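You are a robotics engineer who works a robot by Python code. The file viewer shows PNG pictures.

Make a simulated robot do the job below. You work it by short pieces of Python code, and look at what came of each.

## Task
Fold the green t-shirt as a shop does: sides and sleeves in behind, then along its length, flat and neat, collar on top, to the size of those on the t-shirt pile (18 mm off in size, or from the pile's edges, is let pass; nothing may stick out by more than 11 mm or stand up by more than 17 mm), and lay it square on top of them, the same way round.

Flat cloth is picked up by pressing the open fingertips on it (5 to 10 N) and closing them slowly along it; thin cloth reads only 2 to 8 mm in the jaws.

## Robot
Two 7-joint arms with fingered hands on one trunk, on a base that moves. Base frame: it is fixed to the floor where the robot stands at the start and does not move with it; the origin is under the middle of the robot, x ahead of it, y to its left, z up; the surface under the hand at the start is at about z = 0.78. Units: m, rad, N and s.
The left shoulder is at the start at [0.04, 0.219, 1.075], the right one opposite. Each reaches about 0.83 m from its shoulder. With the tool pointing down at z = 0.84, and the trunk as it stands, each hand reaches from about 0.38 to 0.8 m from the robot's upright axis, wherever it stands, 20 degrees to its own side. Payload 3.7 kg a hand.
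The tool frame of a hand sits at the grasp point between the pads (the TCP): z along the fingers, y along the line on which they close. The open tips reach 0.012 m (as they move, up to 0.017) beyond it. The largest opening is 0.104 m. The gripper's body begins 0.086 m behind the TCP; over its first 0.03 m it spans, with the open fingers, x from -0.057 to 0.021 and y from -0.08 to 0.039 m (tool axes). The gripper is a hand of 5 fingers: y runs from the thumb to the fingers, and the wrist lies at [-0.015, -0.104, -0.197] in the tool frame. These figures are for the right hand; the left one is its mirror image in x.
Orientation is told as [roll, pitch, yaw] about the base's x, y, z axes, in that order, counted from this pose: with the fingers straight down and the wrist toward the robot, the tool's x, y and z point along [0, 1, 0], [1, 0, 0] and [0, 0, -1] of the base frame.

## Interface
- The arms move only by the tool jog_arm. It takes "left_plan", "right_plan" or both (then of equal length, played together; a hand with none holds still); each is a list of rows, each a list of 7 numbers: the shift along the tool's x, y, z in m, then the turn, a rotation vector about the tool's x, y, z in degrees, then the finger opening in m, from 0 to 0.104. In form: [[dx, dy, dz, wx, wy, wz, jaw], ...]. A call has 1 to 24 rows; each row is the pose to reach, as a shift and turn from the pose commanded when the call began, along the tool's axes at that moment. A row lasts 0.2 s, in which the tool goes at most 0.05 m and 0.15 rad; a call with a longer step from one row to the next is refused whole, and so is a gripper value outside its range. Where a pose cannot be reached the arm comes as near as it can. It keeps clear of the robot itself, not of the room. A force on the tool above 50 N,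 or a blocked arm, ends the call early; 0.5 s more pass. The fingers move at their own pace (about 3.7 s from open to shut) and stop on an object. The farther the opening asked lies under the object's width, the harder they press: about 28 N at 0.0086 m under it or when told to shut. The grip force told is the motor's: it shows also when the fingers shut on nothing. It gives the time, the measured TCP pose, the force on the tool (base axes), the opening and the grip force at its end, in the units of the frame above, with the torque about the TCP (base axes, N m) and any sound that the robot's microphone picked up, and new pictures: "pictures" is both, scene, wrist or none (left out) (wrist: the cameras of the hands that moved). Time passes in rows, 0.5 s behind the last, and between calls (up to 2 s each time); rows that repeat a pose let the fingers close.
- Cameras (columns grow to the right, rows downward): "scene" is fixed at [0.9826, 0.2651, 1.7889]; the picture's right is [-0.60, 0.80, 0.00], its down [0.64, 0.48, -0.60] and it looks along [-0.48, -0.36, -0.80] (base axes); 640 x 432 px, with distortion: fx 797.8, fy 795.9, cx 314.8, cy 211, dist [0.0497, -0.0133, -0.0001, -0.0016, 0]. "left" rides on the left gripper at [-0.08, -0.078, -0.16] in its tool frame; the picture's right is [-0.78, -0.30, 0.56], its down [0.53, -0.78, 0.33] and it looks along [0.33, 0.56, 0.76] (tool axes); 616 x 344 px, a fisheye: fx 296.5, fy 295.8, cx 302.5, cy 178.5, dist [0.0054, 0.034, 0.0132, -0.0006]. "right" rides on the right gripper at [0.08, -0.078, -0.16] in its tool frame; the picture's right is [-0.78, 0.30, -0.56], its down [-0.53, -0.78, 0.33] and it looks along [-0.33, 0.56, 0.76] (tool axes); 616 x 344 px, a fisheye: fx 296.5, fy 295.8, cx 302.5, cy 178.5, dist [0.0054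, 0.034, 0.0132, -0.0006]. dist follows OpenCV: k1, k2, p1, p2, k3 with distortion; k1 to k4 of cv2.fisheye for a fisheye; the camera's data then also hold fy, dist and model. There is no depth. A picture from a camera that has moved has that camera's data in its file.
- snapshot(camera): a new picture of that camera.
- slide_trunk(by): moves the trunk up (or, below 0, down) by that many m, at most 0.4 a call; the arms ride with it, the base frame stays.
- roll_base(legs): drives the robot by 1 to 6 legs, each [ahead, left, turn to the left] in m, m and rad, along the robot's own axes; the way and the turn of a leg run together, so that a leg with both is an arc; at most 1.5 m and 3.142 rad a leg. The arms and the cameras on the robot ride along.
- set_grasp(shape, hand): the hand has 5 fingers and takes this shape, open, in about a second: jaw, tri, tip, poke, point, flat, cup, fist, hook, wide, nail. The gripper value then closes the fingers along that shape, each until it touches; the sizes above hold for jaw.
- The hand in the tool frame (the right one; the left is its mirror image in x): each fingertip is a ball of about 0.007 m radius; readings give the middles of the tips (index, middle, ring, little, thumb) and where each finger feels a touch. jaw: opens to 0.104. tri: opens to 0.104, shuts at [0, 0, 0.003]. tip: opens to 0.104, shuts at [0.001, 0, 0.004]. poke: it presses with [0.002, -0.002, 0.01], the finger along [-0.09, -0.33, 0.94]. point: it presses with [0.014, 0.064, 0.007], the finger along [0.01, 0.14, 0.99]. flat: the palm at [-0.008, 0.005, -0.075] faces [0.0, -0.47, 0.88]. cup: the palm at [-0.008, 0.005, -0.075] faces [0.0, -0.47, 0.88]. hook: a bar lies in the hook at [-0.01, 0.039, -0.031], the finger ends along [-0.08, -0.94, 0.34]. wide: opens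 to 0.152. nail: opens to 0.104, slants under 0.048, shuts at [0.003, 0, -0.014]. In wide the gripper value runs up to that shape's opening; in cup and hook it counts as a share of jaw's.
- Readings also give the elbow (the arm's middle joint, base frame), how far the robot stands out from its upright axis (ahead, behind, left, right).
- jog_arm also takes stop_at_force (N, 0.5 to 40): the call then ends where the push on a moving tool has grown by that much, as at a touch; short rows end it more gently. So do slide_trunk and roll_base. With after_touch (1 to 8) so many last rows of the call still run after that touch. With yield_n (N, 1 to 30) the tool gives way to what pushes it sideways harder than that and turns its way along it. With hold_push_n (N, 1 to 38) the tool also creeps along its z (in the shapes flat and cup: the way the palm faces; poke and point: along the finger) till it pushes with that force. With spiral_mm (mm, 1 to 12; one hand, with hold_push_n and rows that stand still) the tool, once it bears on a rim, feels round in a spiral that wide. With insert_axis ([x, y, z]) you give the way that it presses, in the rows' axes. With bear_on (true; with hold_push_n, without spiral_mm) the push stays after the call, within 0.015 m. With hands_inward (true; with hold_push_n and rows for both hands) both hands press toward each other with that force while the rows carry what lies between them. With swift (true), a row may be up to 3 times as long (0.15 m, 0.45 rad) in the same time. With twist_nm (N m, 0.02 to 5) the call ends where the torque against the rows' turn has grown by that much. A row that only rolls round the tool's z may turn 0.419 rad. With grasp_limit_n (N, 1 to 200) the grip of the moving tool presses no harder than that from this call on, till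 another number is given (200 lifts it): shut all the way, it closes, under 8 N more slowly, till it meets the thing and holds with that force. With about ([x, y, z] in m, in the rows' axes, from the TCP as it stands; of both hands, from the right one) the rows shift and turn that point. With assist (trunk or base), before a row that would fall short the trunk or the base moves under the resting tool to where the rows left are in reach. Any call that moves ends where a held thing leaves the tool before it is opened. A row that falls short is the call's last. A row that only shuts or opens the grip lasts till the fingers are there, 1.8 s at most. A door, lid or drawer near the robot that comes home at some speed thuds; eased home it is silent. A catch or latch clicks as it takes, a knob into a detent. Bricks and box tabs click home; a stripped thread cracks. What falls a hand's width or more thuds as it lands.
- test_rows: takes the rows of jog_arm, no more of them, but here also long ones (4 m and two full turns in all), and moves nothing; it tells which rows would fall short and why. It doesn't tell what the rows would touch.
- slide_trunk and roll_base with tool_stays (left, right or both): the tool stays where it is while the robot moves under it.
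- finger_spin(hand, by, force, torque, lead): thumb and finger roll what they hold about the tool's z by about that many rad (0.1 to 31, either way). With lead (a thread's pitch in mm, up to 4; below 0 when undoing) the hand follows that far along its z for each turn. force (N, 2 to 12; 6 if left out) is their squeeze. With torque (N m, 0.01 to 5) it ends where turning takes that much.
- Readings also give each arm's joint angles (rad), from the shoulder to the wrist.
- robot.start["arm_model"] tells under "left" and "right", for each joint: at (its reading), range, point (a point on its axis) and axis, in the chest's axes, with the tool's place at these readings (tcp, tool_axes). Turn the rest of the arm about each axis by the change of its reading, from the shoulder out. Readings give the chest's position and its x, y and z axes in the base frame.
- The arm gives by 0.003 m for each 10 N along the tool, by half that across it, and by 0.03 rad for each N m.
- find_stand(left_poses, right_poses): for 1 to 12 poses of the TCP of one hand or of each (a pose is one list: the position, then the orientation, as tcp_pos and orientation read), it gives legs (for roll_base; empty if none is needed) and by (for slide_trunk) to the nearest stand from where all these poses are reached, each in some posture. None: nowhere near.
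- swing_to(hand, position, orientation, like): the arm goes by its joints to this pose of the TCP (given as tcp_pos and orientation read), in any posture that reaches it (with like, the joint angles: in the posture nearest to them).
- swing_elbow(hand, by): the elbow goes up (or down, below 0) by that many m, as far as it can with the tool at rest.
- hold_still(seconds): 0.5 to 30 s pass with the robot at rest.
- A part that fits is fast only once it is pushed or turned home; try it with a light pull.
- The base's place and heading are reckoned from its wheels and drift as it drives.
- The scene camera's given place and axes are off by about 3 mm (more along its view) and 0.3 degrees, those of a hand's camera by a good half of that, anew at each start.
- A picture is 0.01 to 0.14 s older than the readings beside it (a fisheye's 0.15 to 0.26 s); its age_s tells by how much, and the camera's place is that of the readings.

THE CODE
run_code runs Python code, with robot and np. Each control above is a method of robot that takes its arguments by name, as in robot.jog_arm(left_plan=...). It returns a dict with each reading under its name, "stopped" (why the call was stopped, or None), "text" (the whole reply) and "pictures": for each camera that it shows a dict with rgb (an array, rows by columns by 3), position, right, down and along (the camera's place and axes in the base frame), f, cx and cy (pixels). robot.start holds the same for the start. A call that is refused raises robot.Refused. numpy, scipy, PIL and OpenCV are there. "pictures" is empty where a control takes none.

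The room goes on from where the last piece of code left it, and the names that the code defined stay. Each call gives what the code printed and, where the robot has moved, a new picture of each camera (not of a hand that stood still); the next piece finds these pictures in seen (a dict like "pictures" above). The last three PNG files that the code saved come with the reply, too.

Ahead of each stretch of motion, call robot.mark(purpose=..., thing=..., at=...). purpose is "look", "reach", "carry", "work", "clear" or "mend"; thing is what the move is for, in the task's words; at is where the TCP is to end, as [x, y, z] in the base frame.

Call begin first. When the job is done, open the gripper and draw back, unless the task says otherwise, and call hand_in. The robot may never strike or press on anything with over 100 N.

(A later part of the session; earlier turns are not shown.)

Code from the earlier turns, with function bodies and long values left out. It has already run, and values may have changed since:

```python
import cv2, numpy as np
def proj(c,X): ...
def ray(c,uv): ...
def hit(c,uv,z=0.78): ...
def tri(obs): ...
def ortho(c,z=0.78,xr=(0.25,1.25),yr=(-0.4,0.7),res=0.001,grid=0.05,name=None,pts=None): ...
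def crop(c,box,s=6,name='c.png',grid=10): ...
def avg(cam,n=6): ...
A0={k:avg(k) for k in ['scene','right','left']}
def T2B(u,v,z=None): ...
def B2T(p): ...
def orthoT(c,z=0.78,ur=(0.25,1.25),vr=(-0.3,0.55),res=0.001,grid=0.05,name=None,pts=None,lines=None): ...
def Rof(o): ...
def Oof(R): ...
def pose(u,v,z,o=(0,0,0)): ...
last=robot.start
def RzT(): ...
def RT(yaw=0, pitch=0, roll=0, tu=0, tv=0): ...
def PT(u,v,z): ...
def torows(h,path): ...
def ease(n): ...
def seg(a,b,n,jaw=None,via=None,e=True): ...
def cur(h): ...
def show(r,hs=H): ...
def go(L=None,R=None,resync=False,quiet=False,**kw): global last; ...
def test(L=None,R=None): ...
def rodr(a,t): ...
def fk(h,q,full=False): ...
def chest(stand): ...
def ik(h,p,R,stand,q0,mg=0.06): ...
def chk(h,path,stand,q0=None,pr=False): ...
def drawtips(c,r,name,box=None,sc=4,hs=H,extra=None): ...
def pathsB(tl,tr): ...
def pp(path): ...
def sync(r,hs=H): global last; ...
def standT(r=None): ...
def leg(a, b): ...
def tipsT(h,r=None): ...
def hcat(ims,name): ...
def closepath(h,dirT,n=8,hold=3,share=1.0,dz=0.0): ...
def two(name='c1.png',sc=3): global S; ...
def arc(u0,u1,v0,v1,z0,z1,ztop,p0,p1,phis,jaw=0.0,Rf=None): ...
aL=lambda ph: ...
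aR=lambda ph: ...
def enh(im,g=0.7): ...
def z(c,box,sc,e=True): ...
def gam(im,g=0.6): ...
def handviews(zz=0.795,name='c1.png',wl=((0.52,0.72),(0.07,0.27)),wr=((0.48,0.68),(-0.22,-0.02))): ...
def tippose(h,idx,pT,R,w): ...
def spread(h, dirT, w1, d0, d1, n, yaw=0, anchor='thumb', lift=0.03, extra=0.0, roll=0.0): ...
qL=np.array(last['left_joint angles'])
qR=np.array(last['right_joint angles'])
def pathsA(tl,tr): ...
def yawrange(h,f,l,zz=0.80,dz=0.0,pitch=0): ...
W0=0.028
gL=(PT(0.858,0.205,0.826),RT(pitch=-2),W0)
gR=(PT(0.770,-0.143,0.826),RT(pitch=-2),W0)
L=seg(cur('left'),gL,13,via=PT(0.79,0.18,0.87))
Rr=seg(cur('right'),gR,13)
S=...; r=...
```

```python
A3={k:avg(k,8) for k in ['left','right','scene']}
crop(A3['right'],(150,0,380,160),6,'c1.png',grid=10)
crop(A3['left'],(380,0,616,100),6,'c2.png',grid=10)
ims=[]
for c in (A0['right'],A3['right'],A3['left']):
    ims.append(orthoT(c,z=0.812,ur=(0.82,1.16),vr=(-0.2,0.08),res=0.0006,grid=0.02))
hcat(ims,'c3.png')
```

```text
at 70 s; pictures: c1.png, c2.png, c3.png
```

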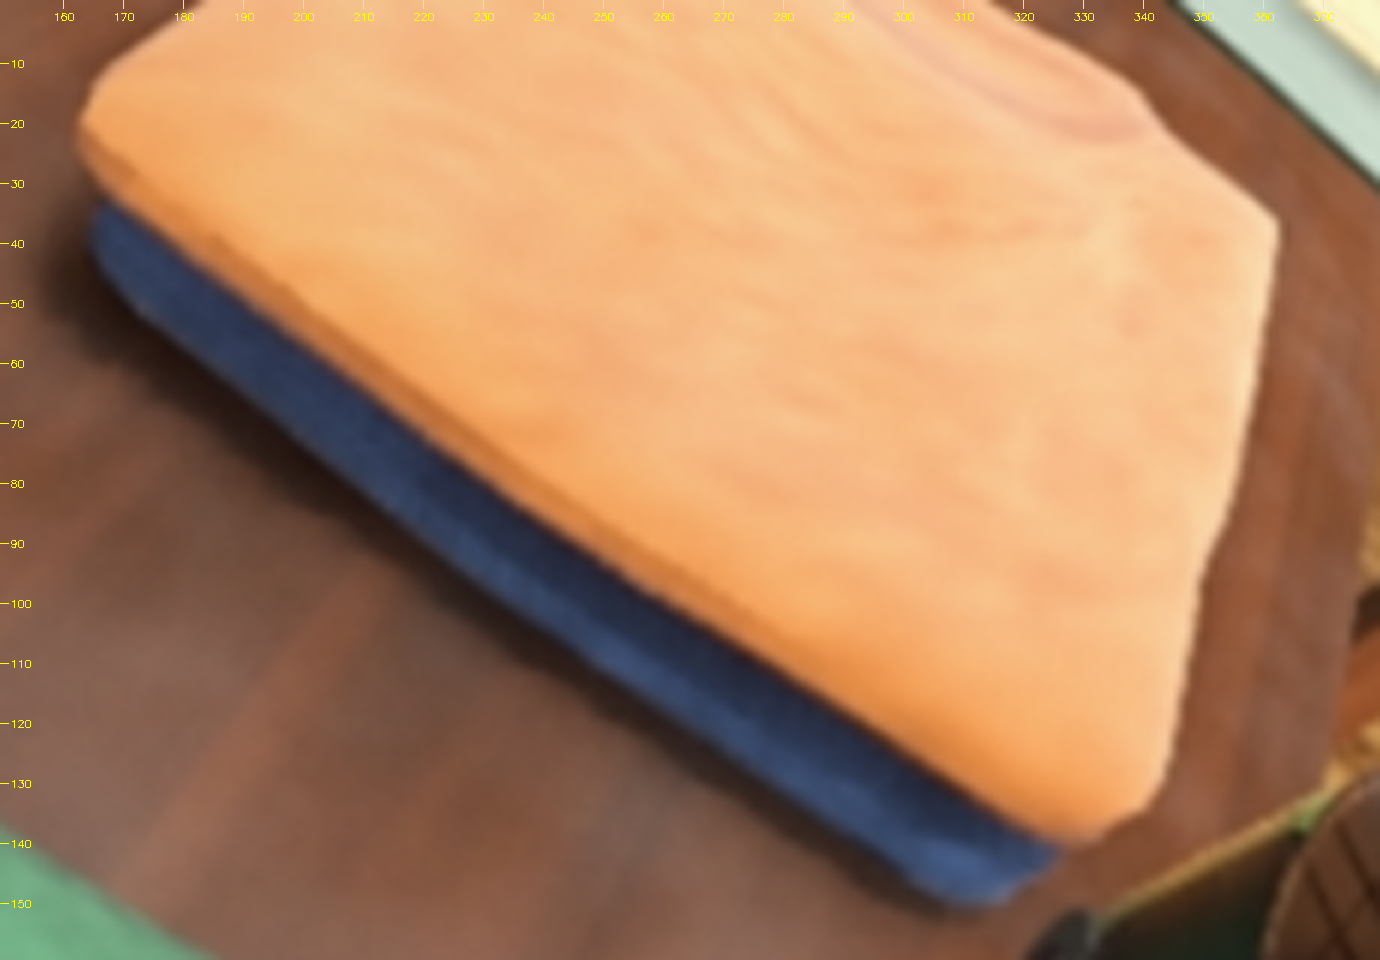

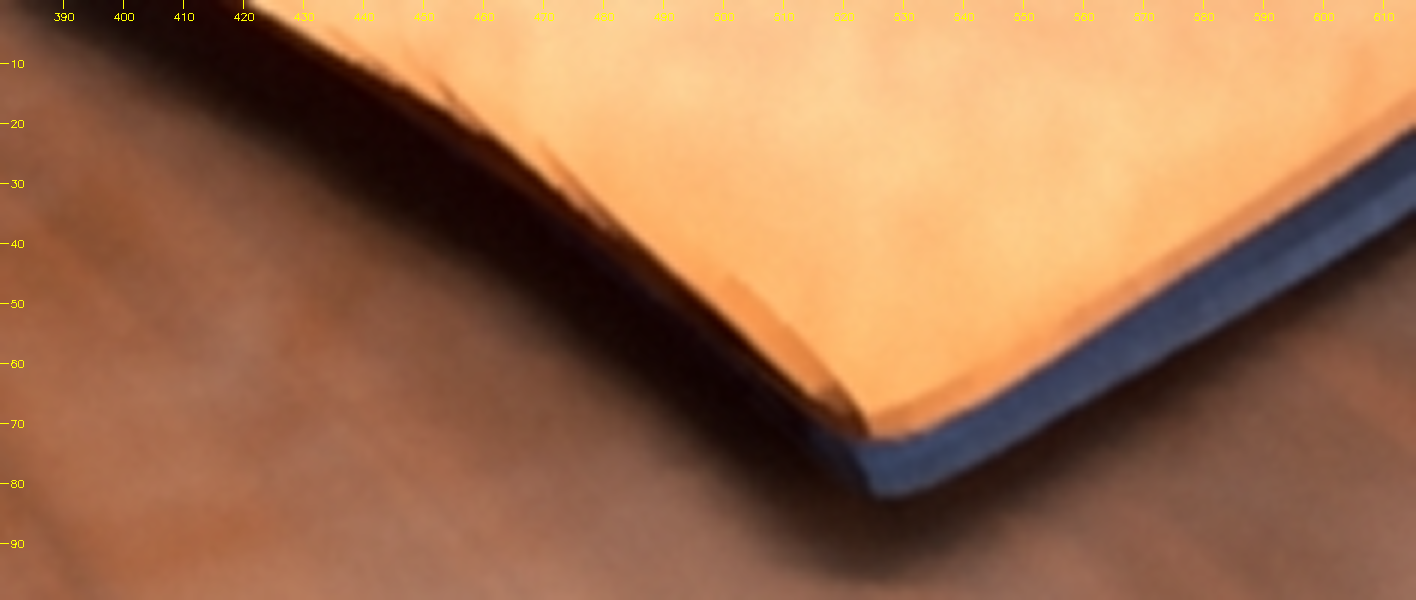

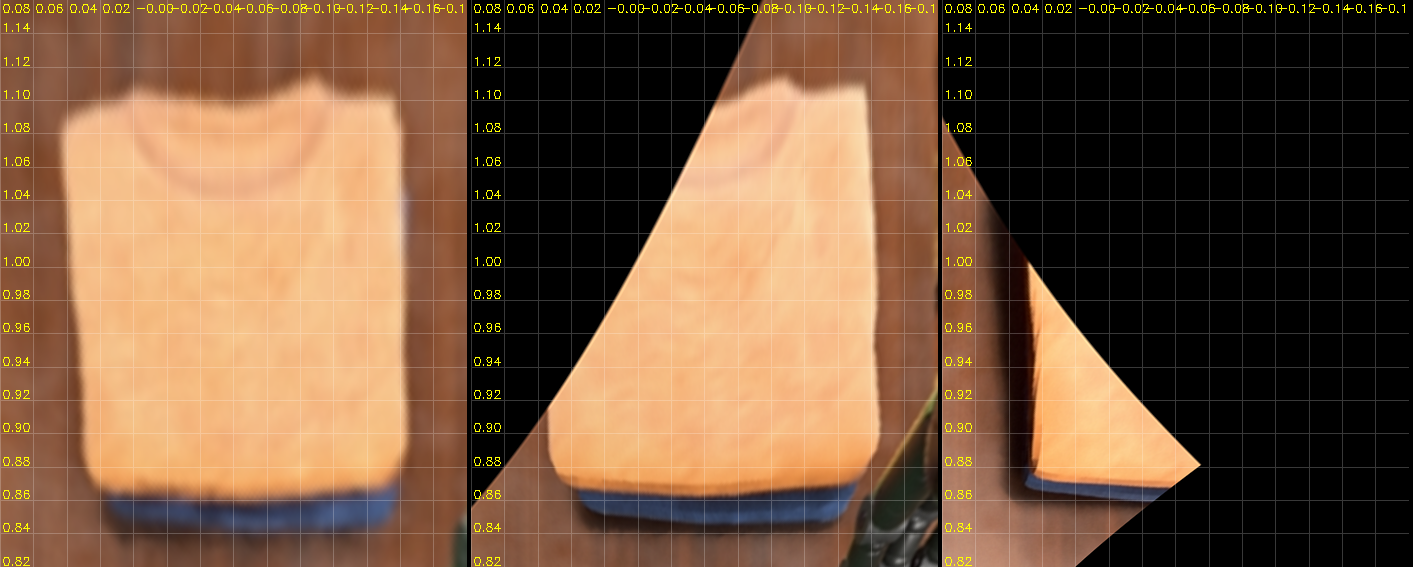

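```python
gL=(PT(0.856,0.207,0.803),RT(pitch=-1),W0); gR=(PT(0.770,-0.143,0.803),RT(pitch=-1),W0)
r=go(seg(cur('left'),gL,4),seg(cur('right'),gR,4),quiet=True,resync=True)
r=go([cur('left')]*4,[cur('right')]*4,hold_push_n=6); print(r['left_wrist_torque'],r['right_wrist_torque'])
def closepath(h,dirT,n=7,hold=3,share=1.0,lead=0.8):
    p,R,w=cur(h); d=PT(dirT[0],dirT[1],0); out=[]
    for i in range(1,n+1):
        j=w*(1-i/n); jl=w*(1-min(1,(i+lead)/n)); out.append((p+d*share*min(w-jl,w-0.004)/2,R,j))
    return out+[out[-1]]*hold
if min(r['left_force'][2],r['right_force'][2])>3.5:
    robot.mark(purpose='work',thing='green t-shirt, fold far side and sleeve in',at=list(PT(0.585,0.207,0.806)))
    r=go(closepath('left',(-1,0)),closepath('right',(-1,0),share=0.7),hold_push_n=6,grasp_limit_n=20)
two()
orthoT(S['scene'],z=0.785,ur=(0.48,0.86),vr=(-0.22,0.32),res=0.0004,grid=0.02,name='c2.png')
```

```text
t 72.9 stopped None
left T [0.8561 0.2071 0.797 ] cmdT [0.8561 0.2071 0.797 ] rpyT [-0.3 -1.1 -0.1] F [-0.4, 0.4, 6.3] w 0.0273 gf 0.1
   tipsT [[0.8768, 0.2006, 0.7937], [0.877, 0.2182, 0.793], [0.8782, 0.2353, 0.7973], [0.8345, 0.2066, 0.7932]] q [1.45, 0.183, -1.646, 0.935, -2.112, 0.939, -2.251]
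right T [ 0.7701 -0.1435  0.7959] cmdT [ 0.7701 -0.1435  0.7959] rpyT [-0.1 -1.  -0.2] F [0.2, -0.5, 4.6] w 0.028 gf 0.1
   tipsT [[0.7911, -0.1367, 0.7924], [0.7911, -0.1544, 0.7923], [0.7911, -0.1712, 0.7961], [0.7486, -0.1439, 0.792]] q [1.187, 0.967, -1.311, 1.669, -2.293, 1.072, -2.251]
[0.08, 0.11, 0.02] [0.05, 0.11, 0.03]
t 75.5 stopped None
left T [0.8454 0.2062 0.7967] cmdT [0.8454 0.2062 0.7967] rpyT [-0.2 -1.3 -0.1] F [0.7, -0.7, 6.7] w 0.0053 gf 20.2
   tipsT [[0.8555, 0.2016, 0.7929], [0.8531, 0.2165, 0.7936], [0.8509, 0.2347, 0.7971], [0.8444, 0.2061, 0.7976]] q [1.454, 0.218, -1.656, 1.021, -2.145, 0.956, -2.19]
right T [ 0.7631 -0.1434  0.7954] cmdT [ 0.7631 -0.1434  0.7954] rpyT [ 0.  -1.4 -0.3] F [1.2, -1.4, 6.7] w 0.0056 gf 20.4
   tipsT [[0.772, -0.1368, 0.7912], [0.7717, -0.1547, 0.793], [0.7673, -0.1707, 0.7958], [0.7584, -0.142, 0.7948]] q [1.176, 0.986, -1.311, 1.703, -2.309, 1.072, -2.227]
at 76 s; pictures: scene, right, left, c1.png, c2.png
```

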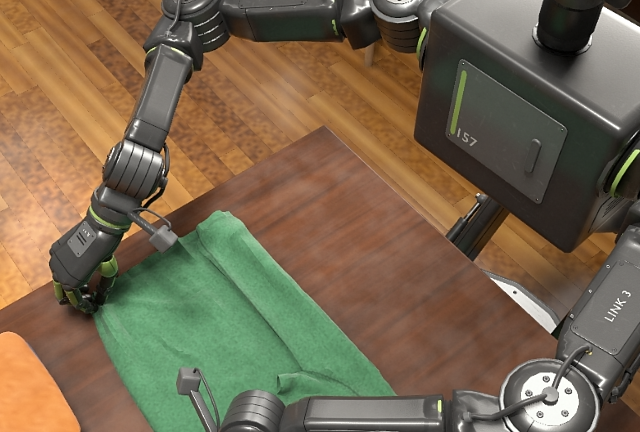

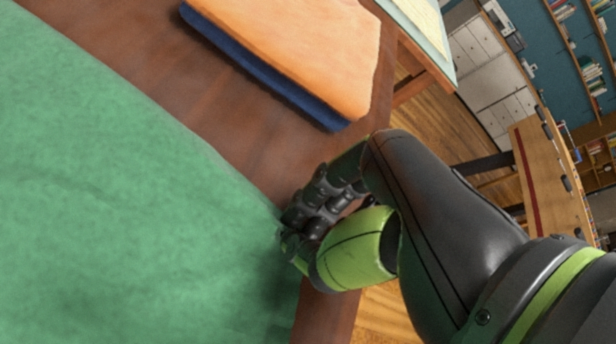

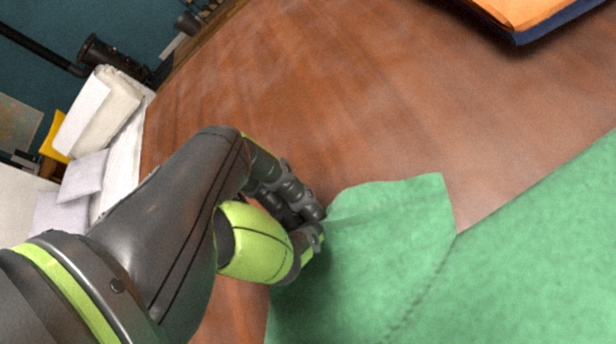

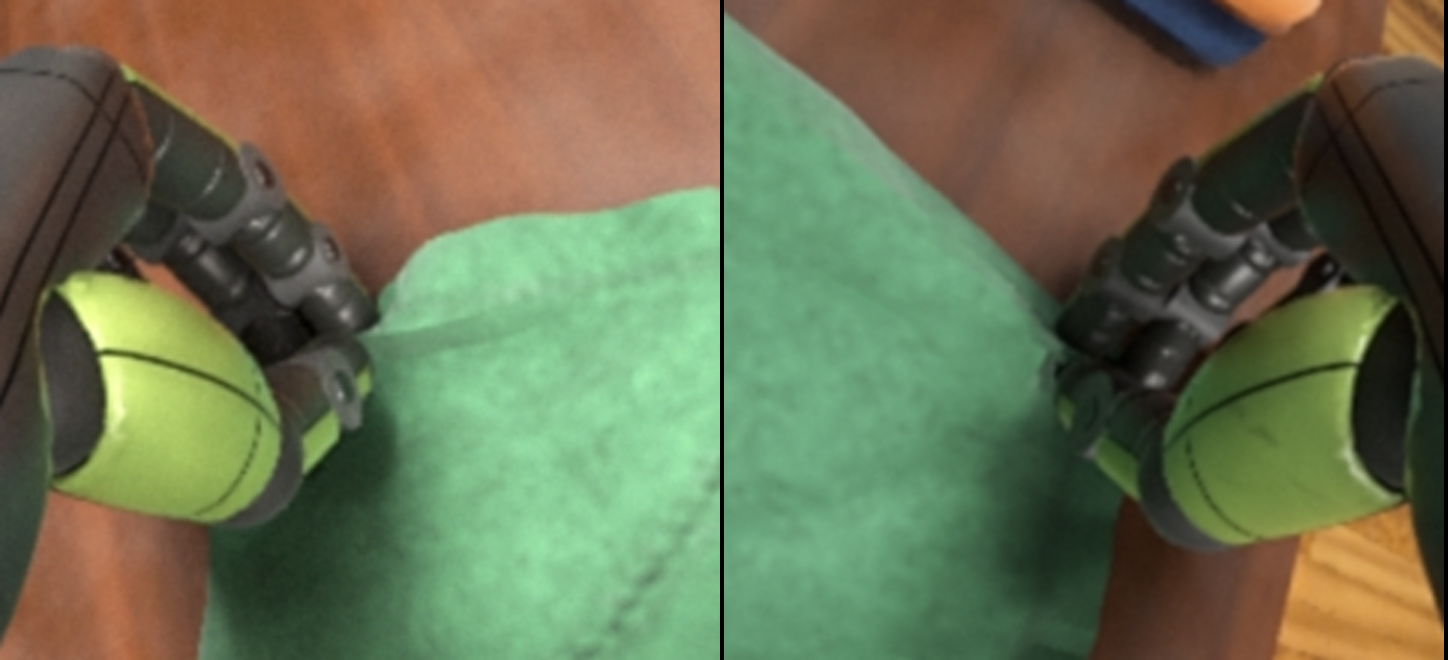

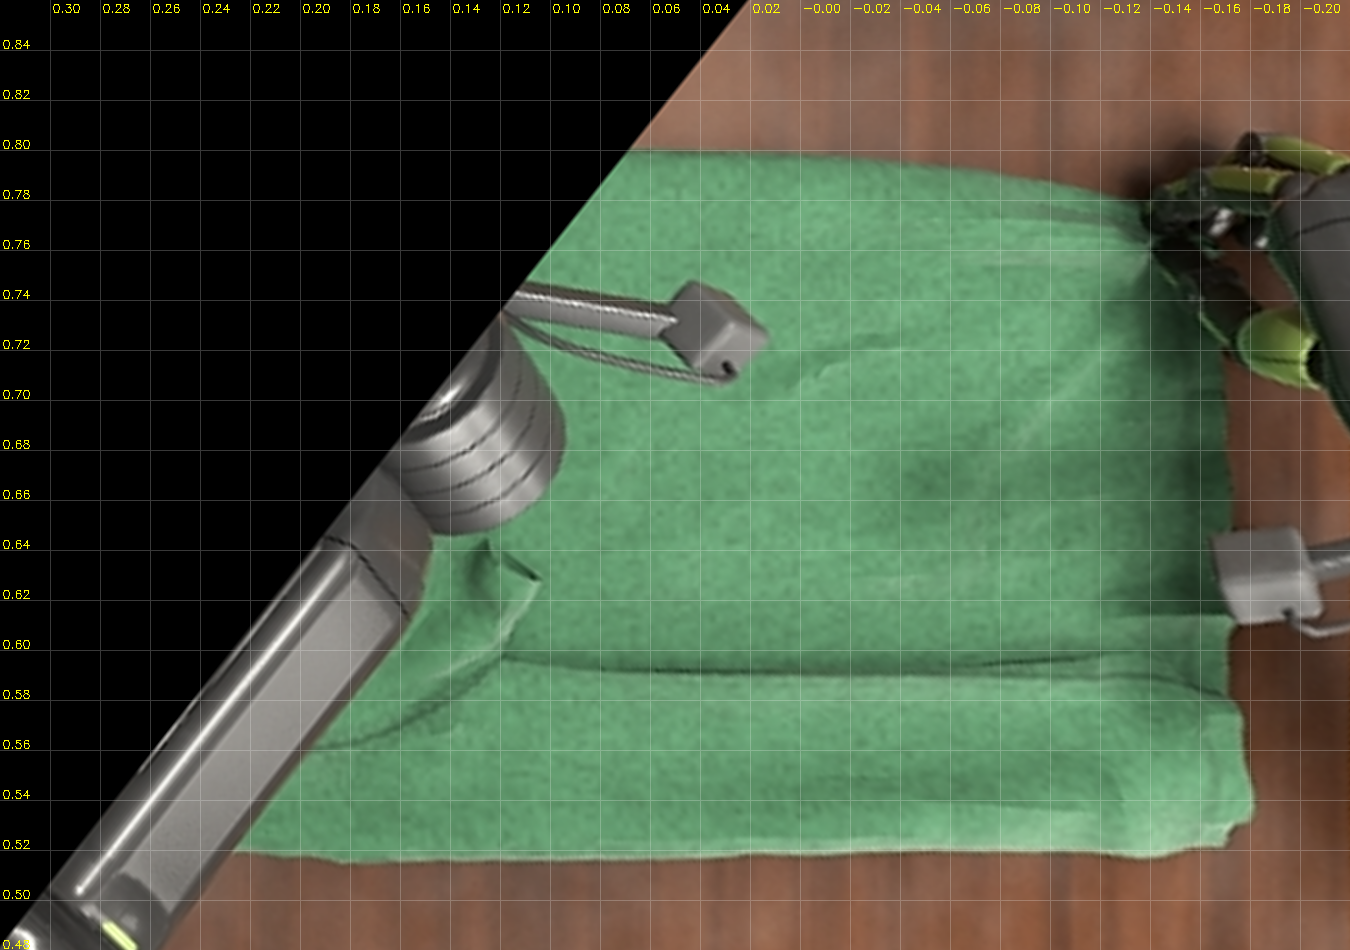

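```python
aL=lambda ph:arc(0.8454,0.594,0.206,0.207,0.799,0.814,0.902,-1.3,-15,ph)
aR=lambda ph:arc(0.763,0.669,-0.1434,-0.1434,0.7975,0.804,0.828,-1.4,-15,ph)
ph=180*ease(18)
test(aL(ph),aR(ph))
r=go(aL(ph),aR(ph),resync=True)
two()
orthoT(S['scene'],z=0.788,ur=(0.48,0.86),vr=(-0.22,0.32),res=0.0004,grid=0.02,name='c2.png')
a=orthoT(S['left'],z=0.79,ur=(0.48,0.80),vr=(0.0,0.36),res=0.0005,grid=0.02,pts=list(tipsT('left')[[0,1,2,4]]))
b=orthoT(S['right'],z=0.788,ur=(0.48,0.80),vr=(-0.2,0.16),res=0.0005,grid=0.02,pts=list(tipsT('right')[[0,1,2,4]]))
hcat([enh(a),enh(b)],'c3.png')
```

```text
every row is in reach
left fingertips at the last pose, as now bent (base frame): [[0.636, 0.041, 0.808], [0.636, 0.057, 0.808], [0.638, 0.074, 0.811], [0.641, 0.089, 0.824], [0.625, 0.048, 0.81]]
right fingertips at the last pose, as now bent (base frame): [[0.62, -0.306, 0.798], [0.615, -0.323, 0.799], [0.605, -0.338, 0.801], [0.6, -0.351, 0.813], [0.605, -0.307, 0.797]]
t 79.6 stopped None
left T [0.5926 0.2074 0.8097] cmdT [0.5926 0.2074 0.8097] rpyT [  0.1 -15.1   0.1] F [0.2, -0.3, 0.7] w 0.0049 gf 20.1
   tipsT [[0.6033, 0.2029, 0.8084], [0.6007, 0.2178, 0.8086], [0.5967, 0.2357, 0.8111], [0.5919, 0.2069, 0.809]] q [1.431, 0.579, -1.855, 2.316, -2.803, 1.573, -1.34]
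right T [ 0.6675 -0.1428  0.8003] cmdT [ 0.6675 -0.1428  0.8003] rpyT [ -0.1 -14.8   0.1] F [0.3, 0.0, 1.1] w 0.0032 gf 20.2
   tipsT [[0.6778, -0.1352, 0.7993], [0.674, -0.1528, 0.7992], [0.67, -0.1707, 0.8013], [0.6639, -0.1395, 0.7987]] q [0.969, 1.265, -1.319, 2.217, -2.796, 1.051, -1.803]
at 80 s; pictures: scene, right, left, c1.png, c2.png, c3.png
```

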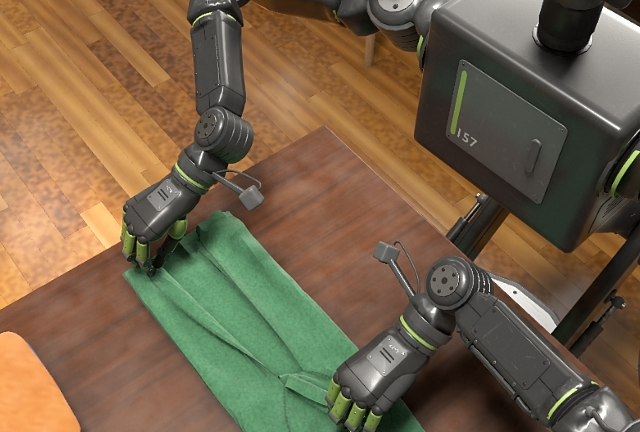

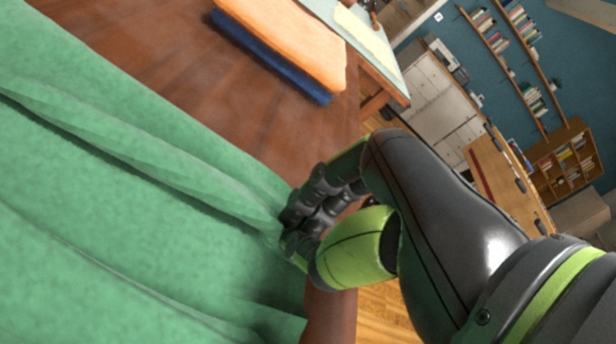

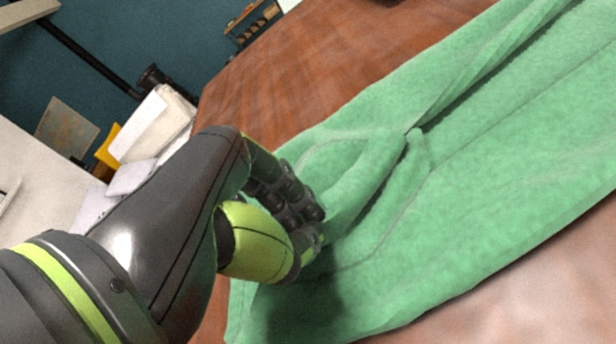

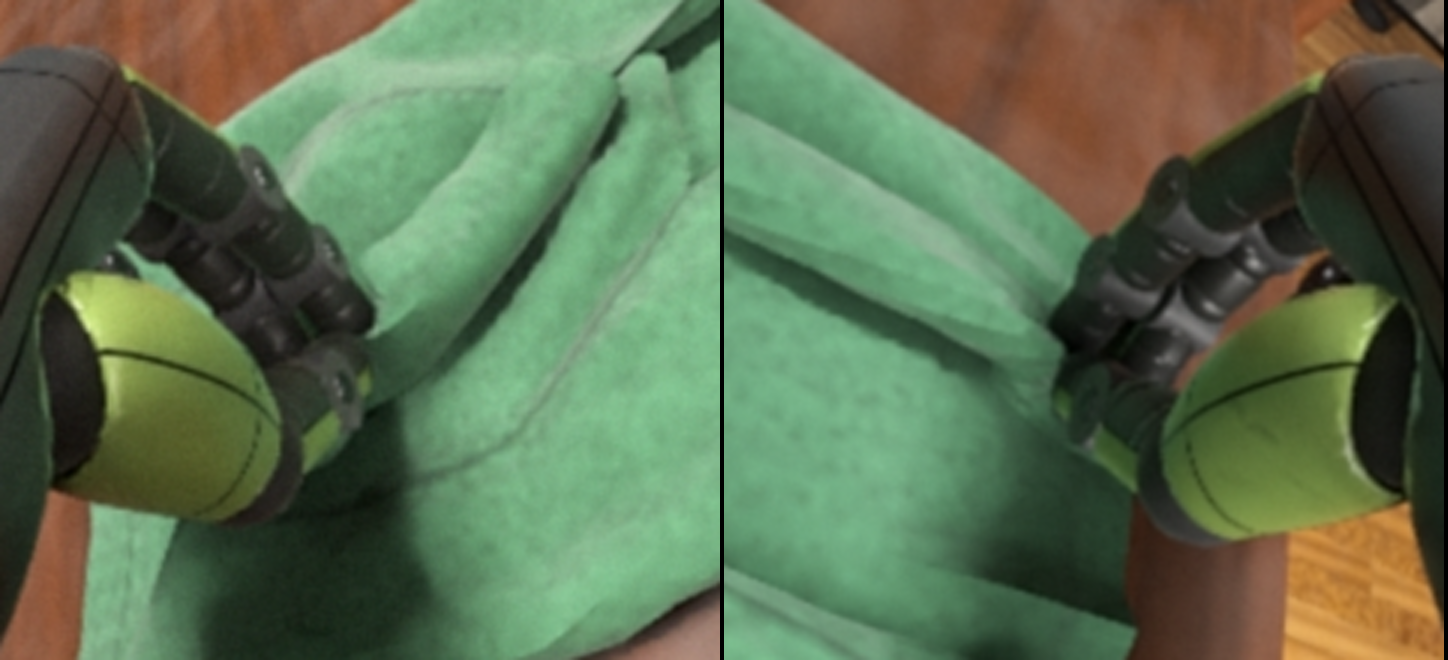

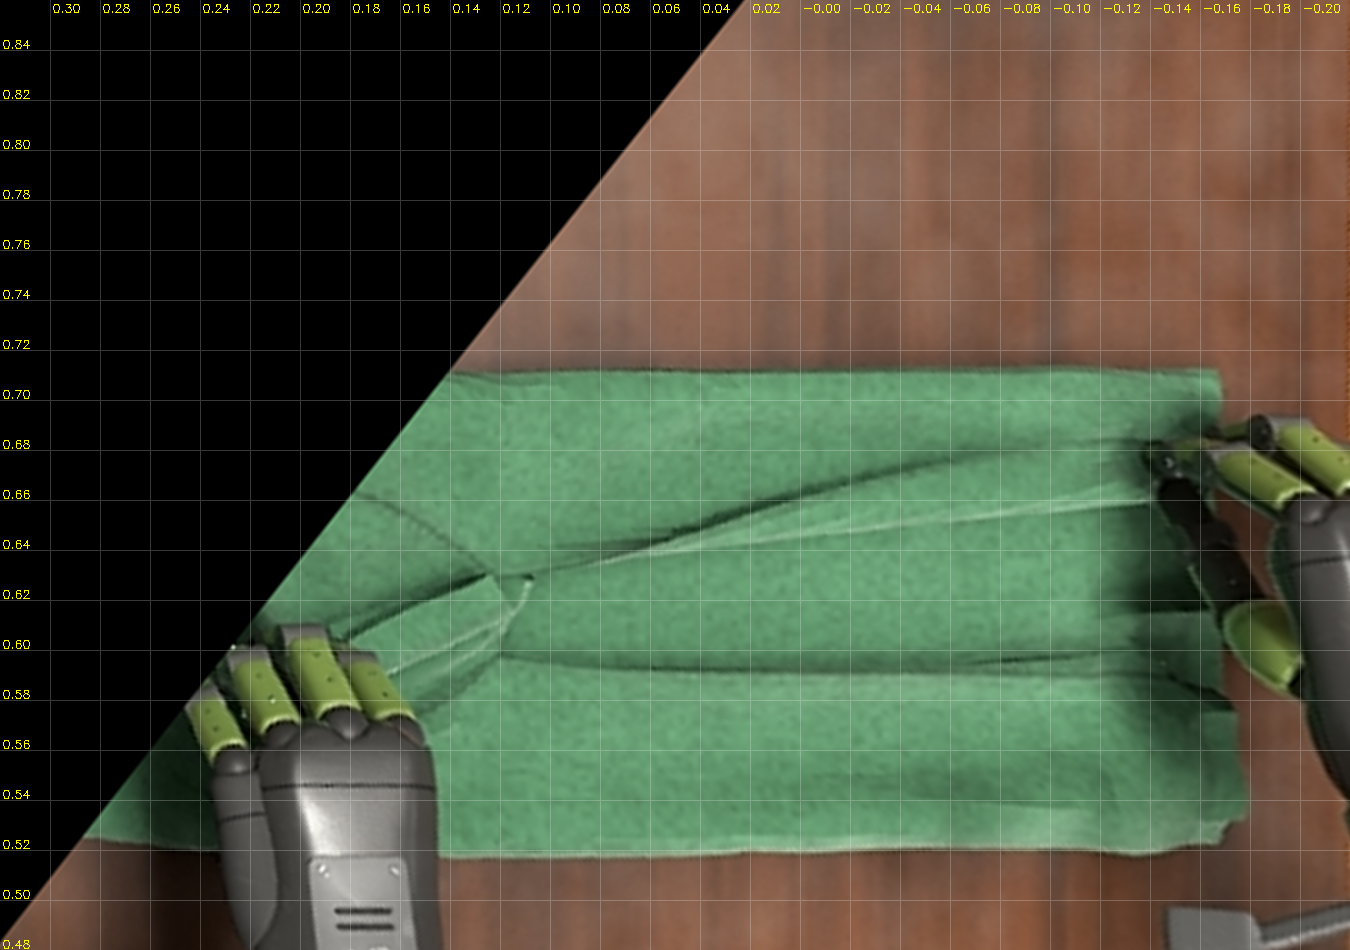

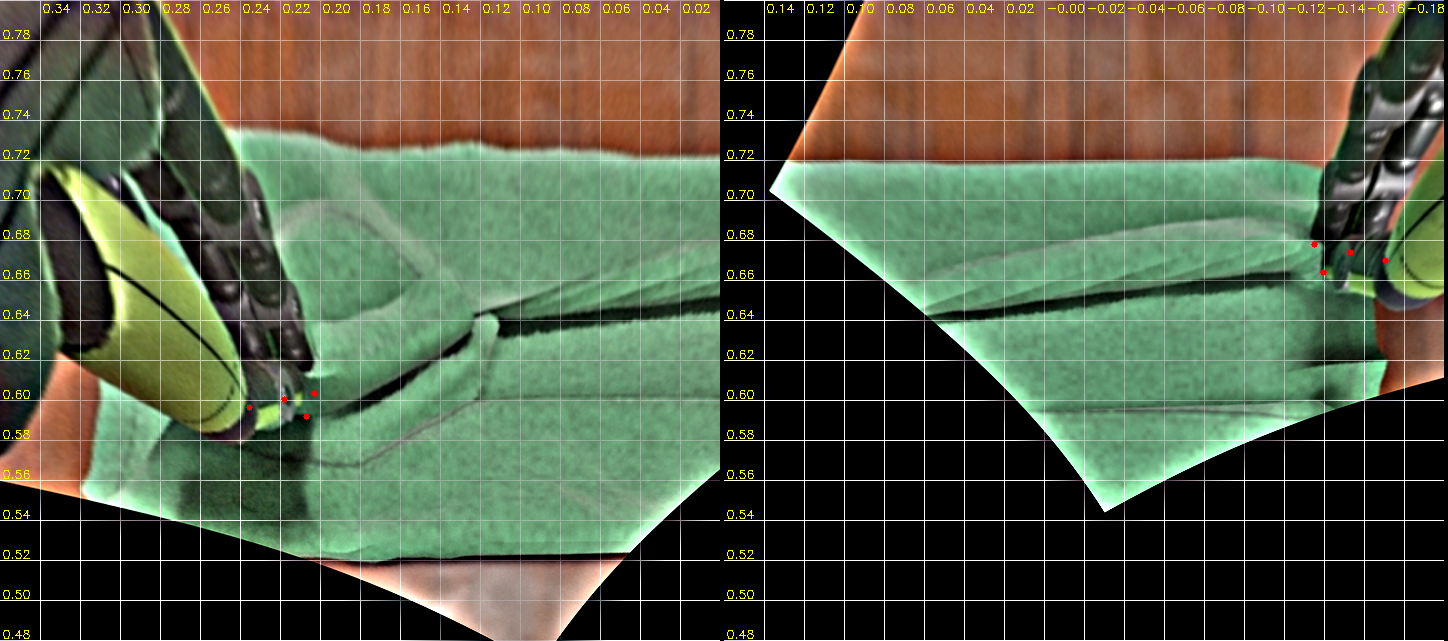

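```python
pL,RL,_=cur('left'); pR,RR,_=cur('right')
L=[(pL+PT(-0.002*i,0,0.001*i),RL,0.005+0.005*i) for i in range(1,4)]
Rr=[(pR+PT(-0.002*i,0,0.001*i),RR,0.004+0.004*i) for i in range(1,4)]
L+=seg(L[-1],(PT(0.600,0.197,0.838),RT(pitch=-5),0.02),4,via=PT(0.582,0.205,0.835))
Rr+=seg(Rr[-1],(PT(0.675,-0.133,0.828),RT(pitch=-5),0.016),4,via=PT(0.657,-0.142,0.825))
robot.mark(purpose='work',thing='green t-shirt, smooth the far edge and sleeve flat',at=list(PT(0.618,0.187,0.802)))
r=go(L,Rr,resync=True)
S={k:avg(k,5) for k in ['left','right','scene']}
handviews(zz=0.797,wl=((0.5,0.73),(0.08,0.31)),wr=((0.55,0.78),(-0.2,0.03)))
orthoT(S['scene'],z=0.792,ur=(0.48,0.76),vr=(-0.22,0.32),res=0.0004,grid=0.02,name='c2.png')
```

```text
t 81.9 stopped None
left T [0.6001 0.198  0.8382] cmdT [0.6001 0.198  0.8382] rpyT [ 0.1 -5.   0.1] F [0.0, 0.1, 0.0] w 0.0199 gf 0.1
   tipsT [[0.6188, 0.1924, 0.8362], [0.6176, 0.2081, 0.8357], [0.6179, 0.2262, 0.8395], [0.5819, 0.1978, 0.8338]] q [1.525, 0.562, -1.716, 2.229, -2.442, 1.515, -1.47]
right T [ 0.6751 -0.1335  0.8277] cmdT [ 0.6751 -0.1335  0.8277] rpyT [ 0.1 -5.   0. ] F [0.4, -0.2, 0.1] w 0.0147 gf 0.1
   tipsT [[0.6896, -0.1272, 0.8247], [0.6909, -0.145, 0.8252], [0.6915, -0.1614, 0.8295], [0.6597, -0.1333, 0.8232]] q [1.119, 1.19, -1.264, 2.138, -2.419, 1.189, -2.014]
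at 82 s; pictures: scene, right, left, c1.png, c2.png
```

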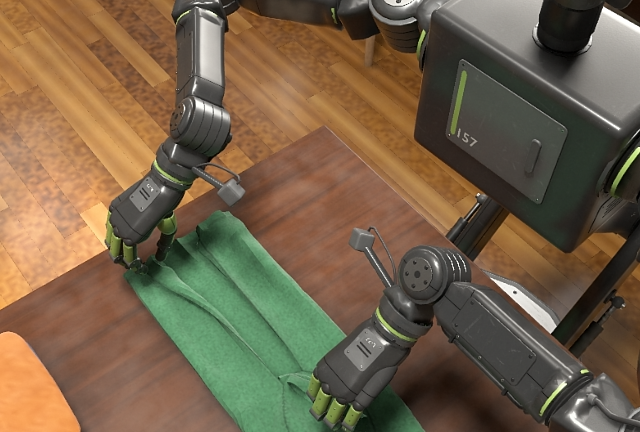

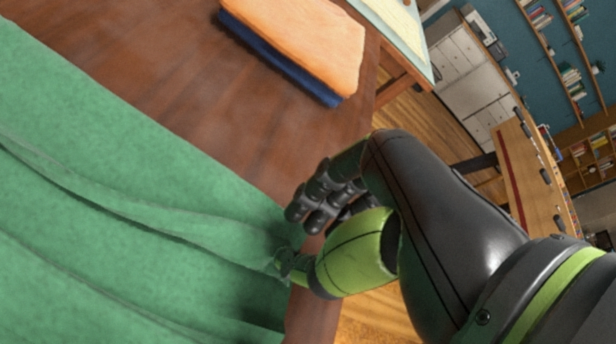

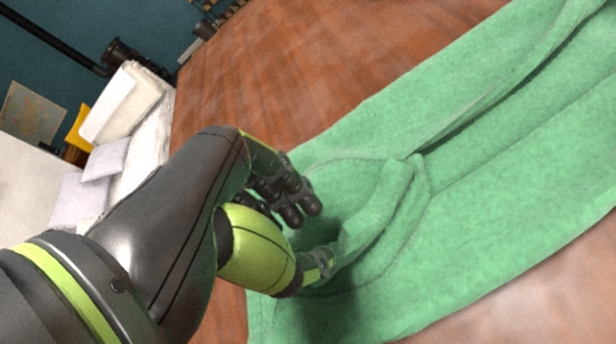

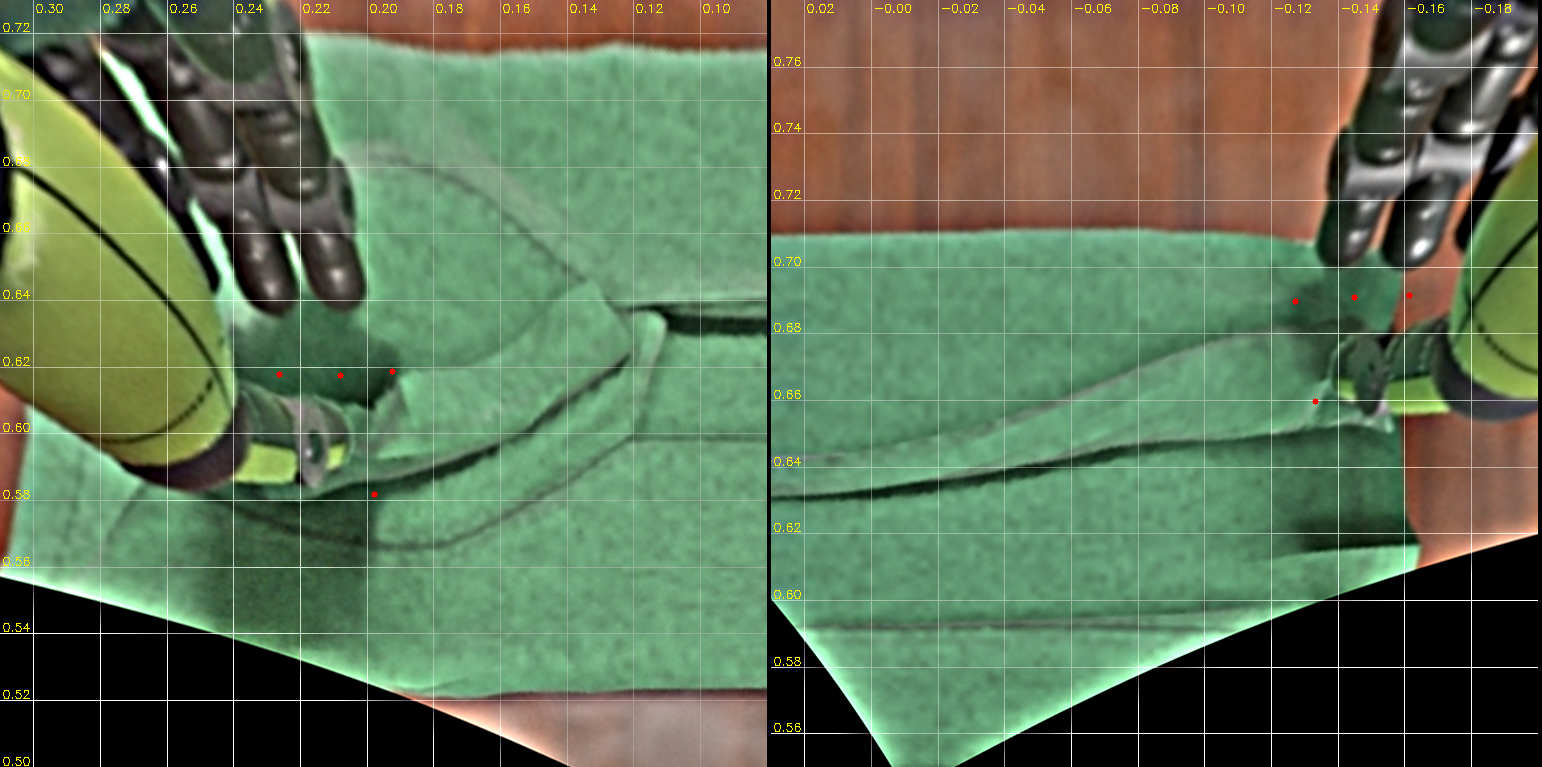

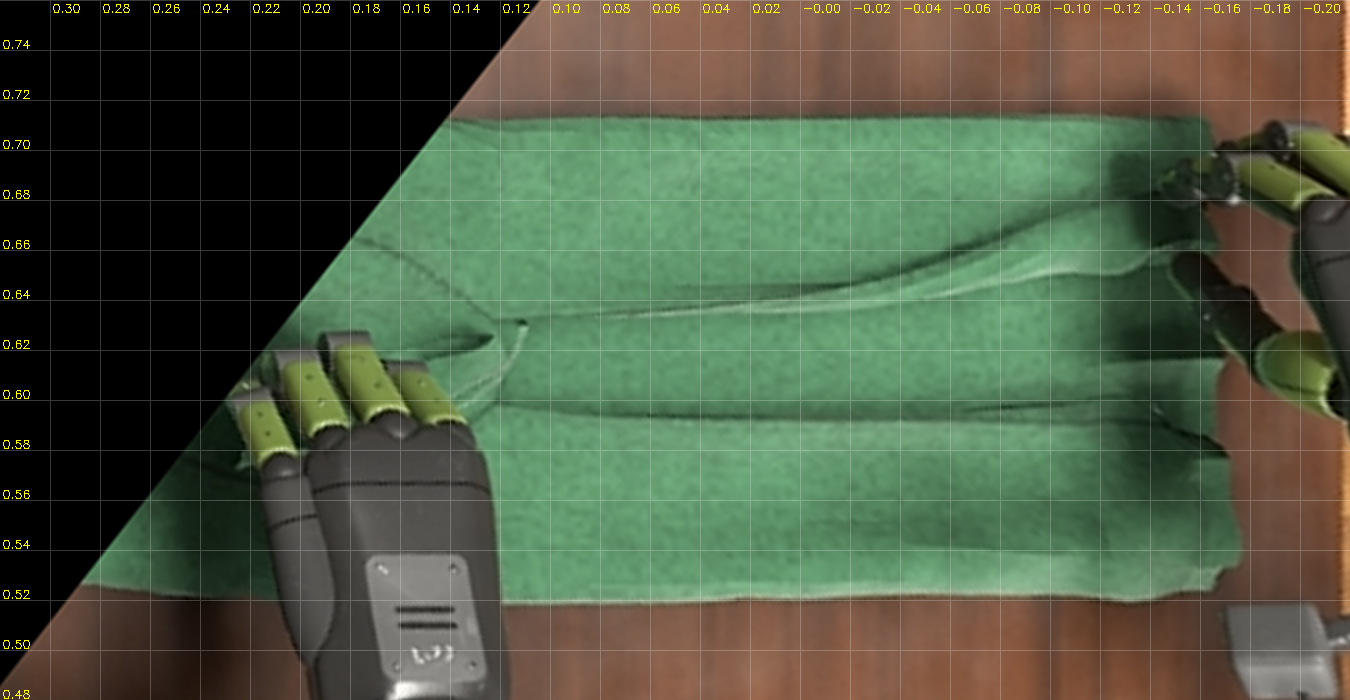

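```python
gL=(PT(0.620,0.190,0.805),RT(pitch=2),0.02); gR=(PT(0.685,-0.126,0.802),RT(pitch=2),0.015)
r=go(seg(cur('left'),gL,5,via=PT(0.62,0.19,0.835)),seg(cur('right'),gR,5,via=PT(0.685,-0.126,0.826)),resync=True,quiet=True); print(r['left_force'],r['right_force'],r['left_wrist_torque'],r['right_wrist_torque'])
r=go([cur('left')]*4,[cur('right')]*4,hold_push_n=4.5); print(r['left_wrist_torque'],r['right_wrist_torque'])
S={k:avg(k,3) for k in ['left','right','scene']}
handviews(zz=0.794,wl=((0.5,0.73),(0.08,0.31)),wr=((0.55,0.78),(-0.2,0.03)))
```

```text
[-0.2, -0.1, 0.8] [0.2, -0.2, 0.0] [0.03, 0.0, 0.02] [0.04, 0.0, 0.02]
t 84.8 stopped None
left T [0.6199 0.1895 0.8015] cmdT [0.6199 0.1895 0.8015] rpyT [ 0.   1.9 -0.1] F [0.0, -0.4, 2.9] w 0.0203 gf 0.1
   tipsT [[0.6362, 0.1831, 0.7973], [0.6357, 0.2005, 0.7971], [0.6378, 0.2177, 0.8006], [0.6013, 0.1894, 0.7993]] q [1.475, 0.515, -1.723, 2.046, -2.358, 1.405, -1.567]
right T [ 0.685  -0.1259  0.7983] cmdT [ 0.685  -0.1259  0.7983] rpyT [0.2 1.9 0.1] F [-0.1, 0.3, 3.6] w 0.0175 gf 0.1
   tipsT [[0.699, -0.1198, 0.7947], [0.699, -0.1366, 0.7937], [0.7008, -0.1543, 0.7982], [0.6697, -0.1265, 0.7961]] q [1.119, 1.096, -1.283, 1.998, -2.325, 1.204, -2.091]
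[0.03, 0.0, 0.02] [0.05, 0.1, 0.01]
at 85 s; pictures: scene, right, left, c1.png
```

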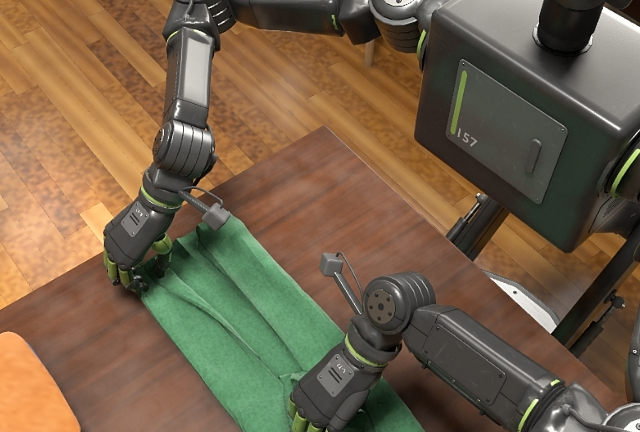

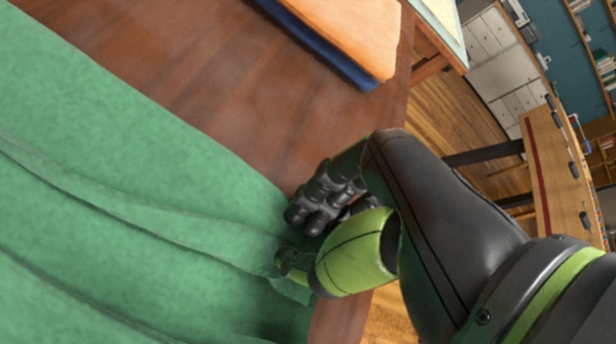

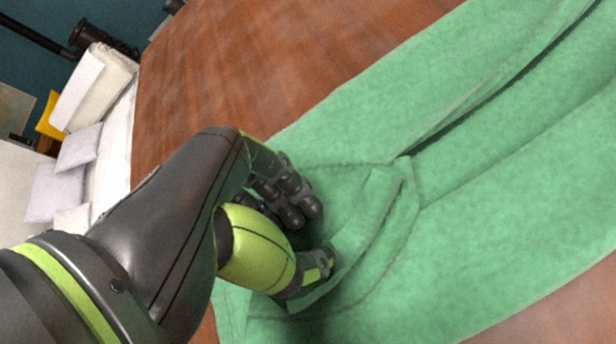

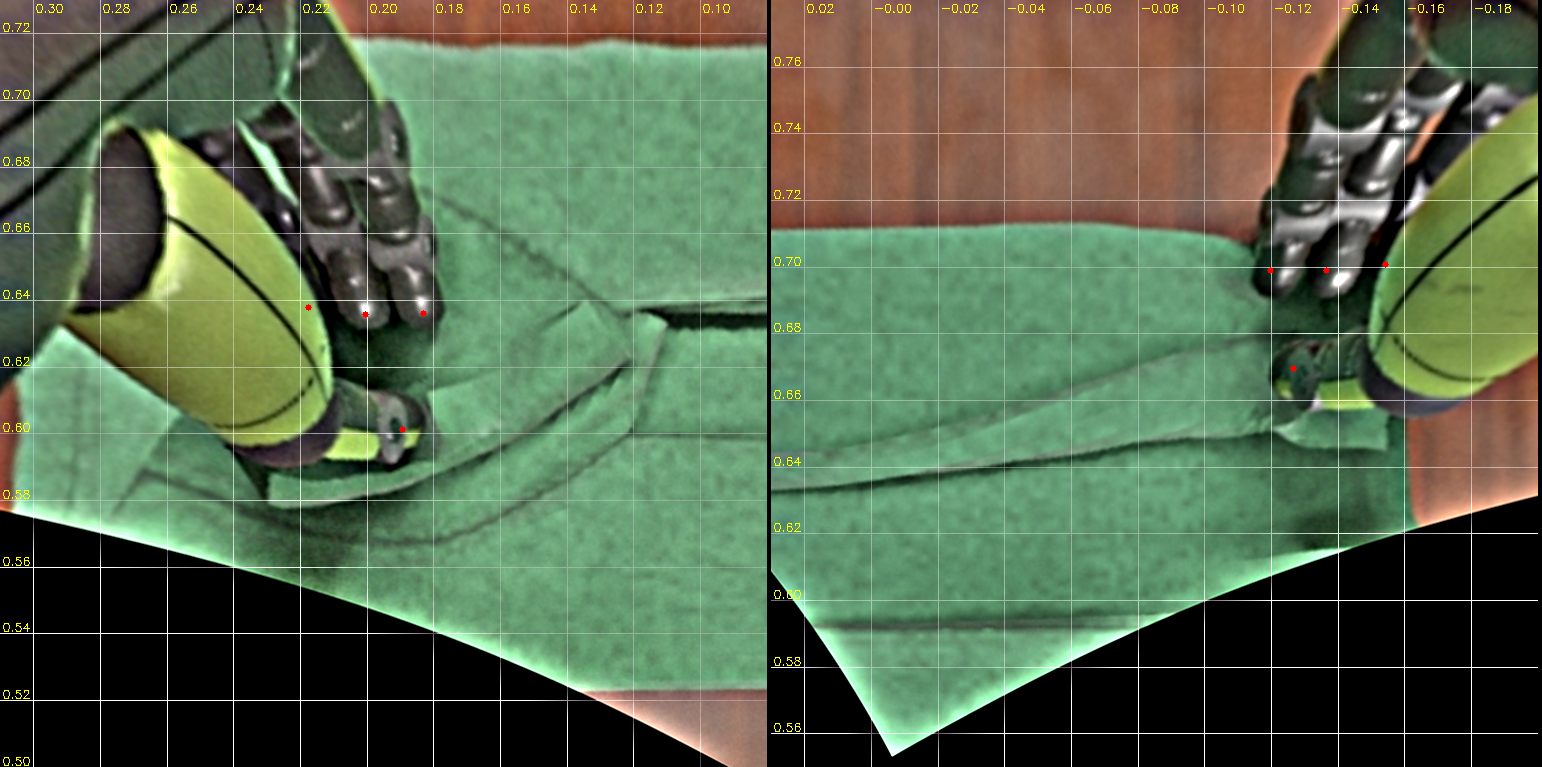

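```python
def lower(path,dz): return [(p+np.array([0,0,-dz]),R,w) for p,R,w in path]
L=lower(spread('left',(-1,0),0.079,0.0026,0.0010,12,anchor='fingers',lift=0.07),0.0007)
Rr=lower(spread('right',(-1,0),0.058,0.0034,0.0008,12,anchor='fingers',lift=0.07),0.0010)
r=go(L,Rr,resync=True)
S={k:avg(k,6) for k in ['left','right','scene']}
handviews(zz=0.792,wl=((0.5,0.74),(0.06,0.33)),wr=((0.5,0.74),(-0.2,0.03)))
orthoT(S['scene'],z=0.79,ur=(0.48,0.76),vr=(-0.22,0.32),res=0.0004,grid=0.02,name='c2.png')
```

```text
t 89.0 stopped None
left T [0.5908 0.1897 0.869 ] cmdT [0.5908 0.1897 0.869 ] rpyT [-0.1  0.2  0. ] F [0.2, -0.1, -0.2] w 0.0843 gf 0.0
   tipsT [[0.6395, 0.1838, 0.8653], [0.6401, 0.2003, 0.8645], [0.6391, 0.2168, 0.8679], [0.542, 0.1896, 0.8661]] q [1.59, 0.543, -1.625, 2.206, -2.227, 1.545, -1.524]
right T [ 0.6645 -0.1264  0.8649] cmdT [ 0.6645 -0.1264  0.8649] rpyT [-0.1 -0.1  0.1] F [0.6, -0.2, 0.0] w 0.0612 gf 0.0
   tipsT [[0.7019, -0.12, 0.8608], [0.7029, -0.1379, 0.8608], [0.7035, -0.1541, 0.8653], [0.6254, -0.1266, 0.8621]] q [1.215, 1.162, -1.201, 2.143, -2.225, 1.342, -2.087]
at 89 s; pictures: scene, right, left, c1.png, c2.png
```

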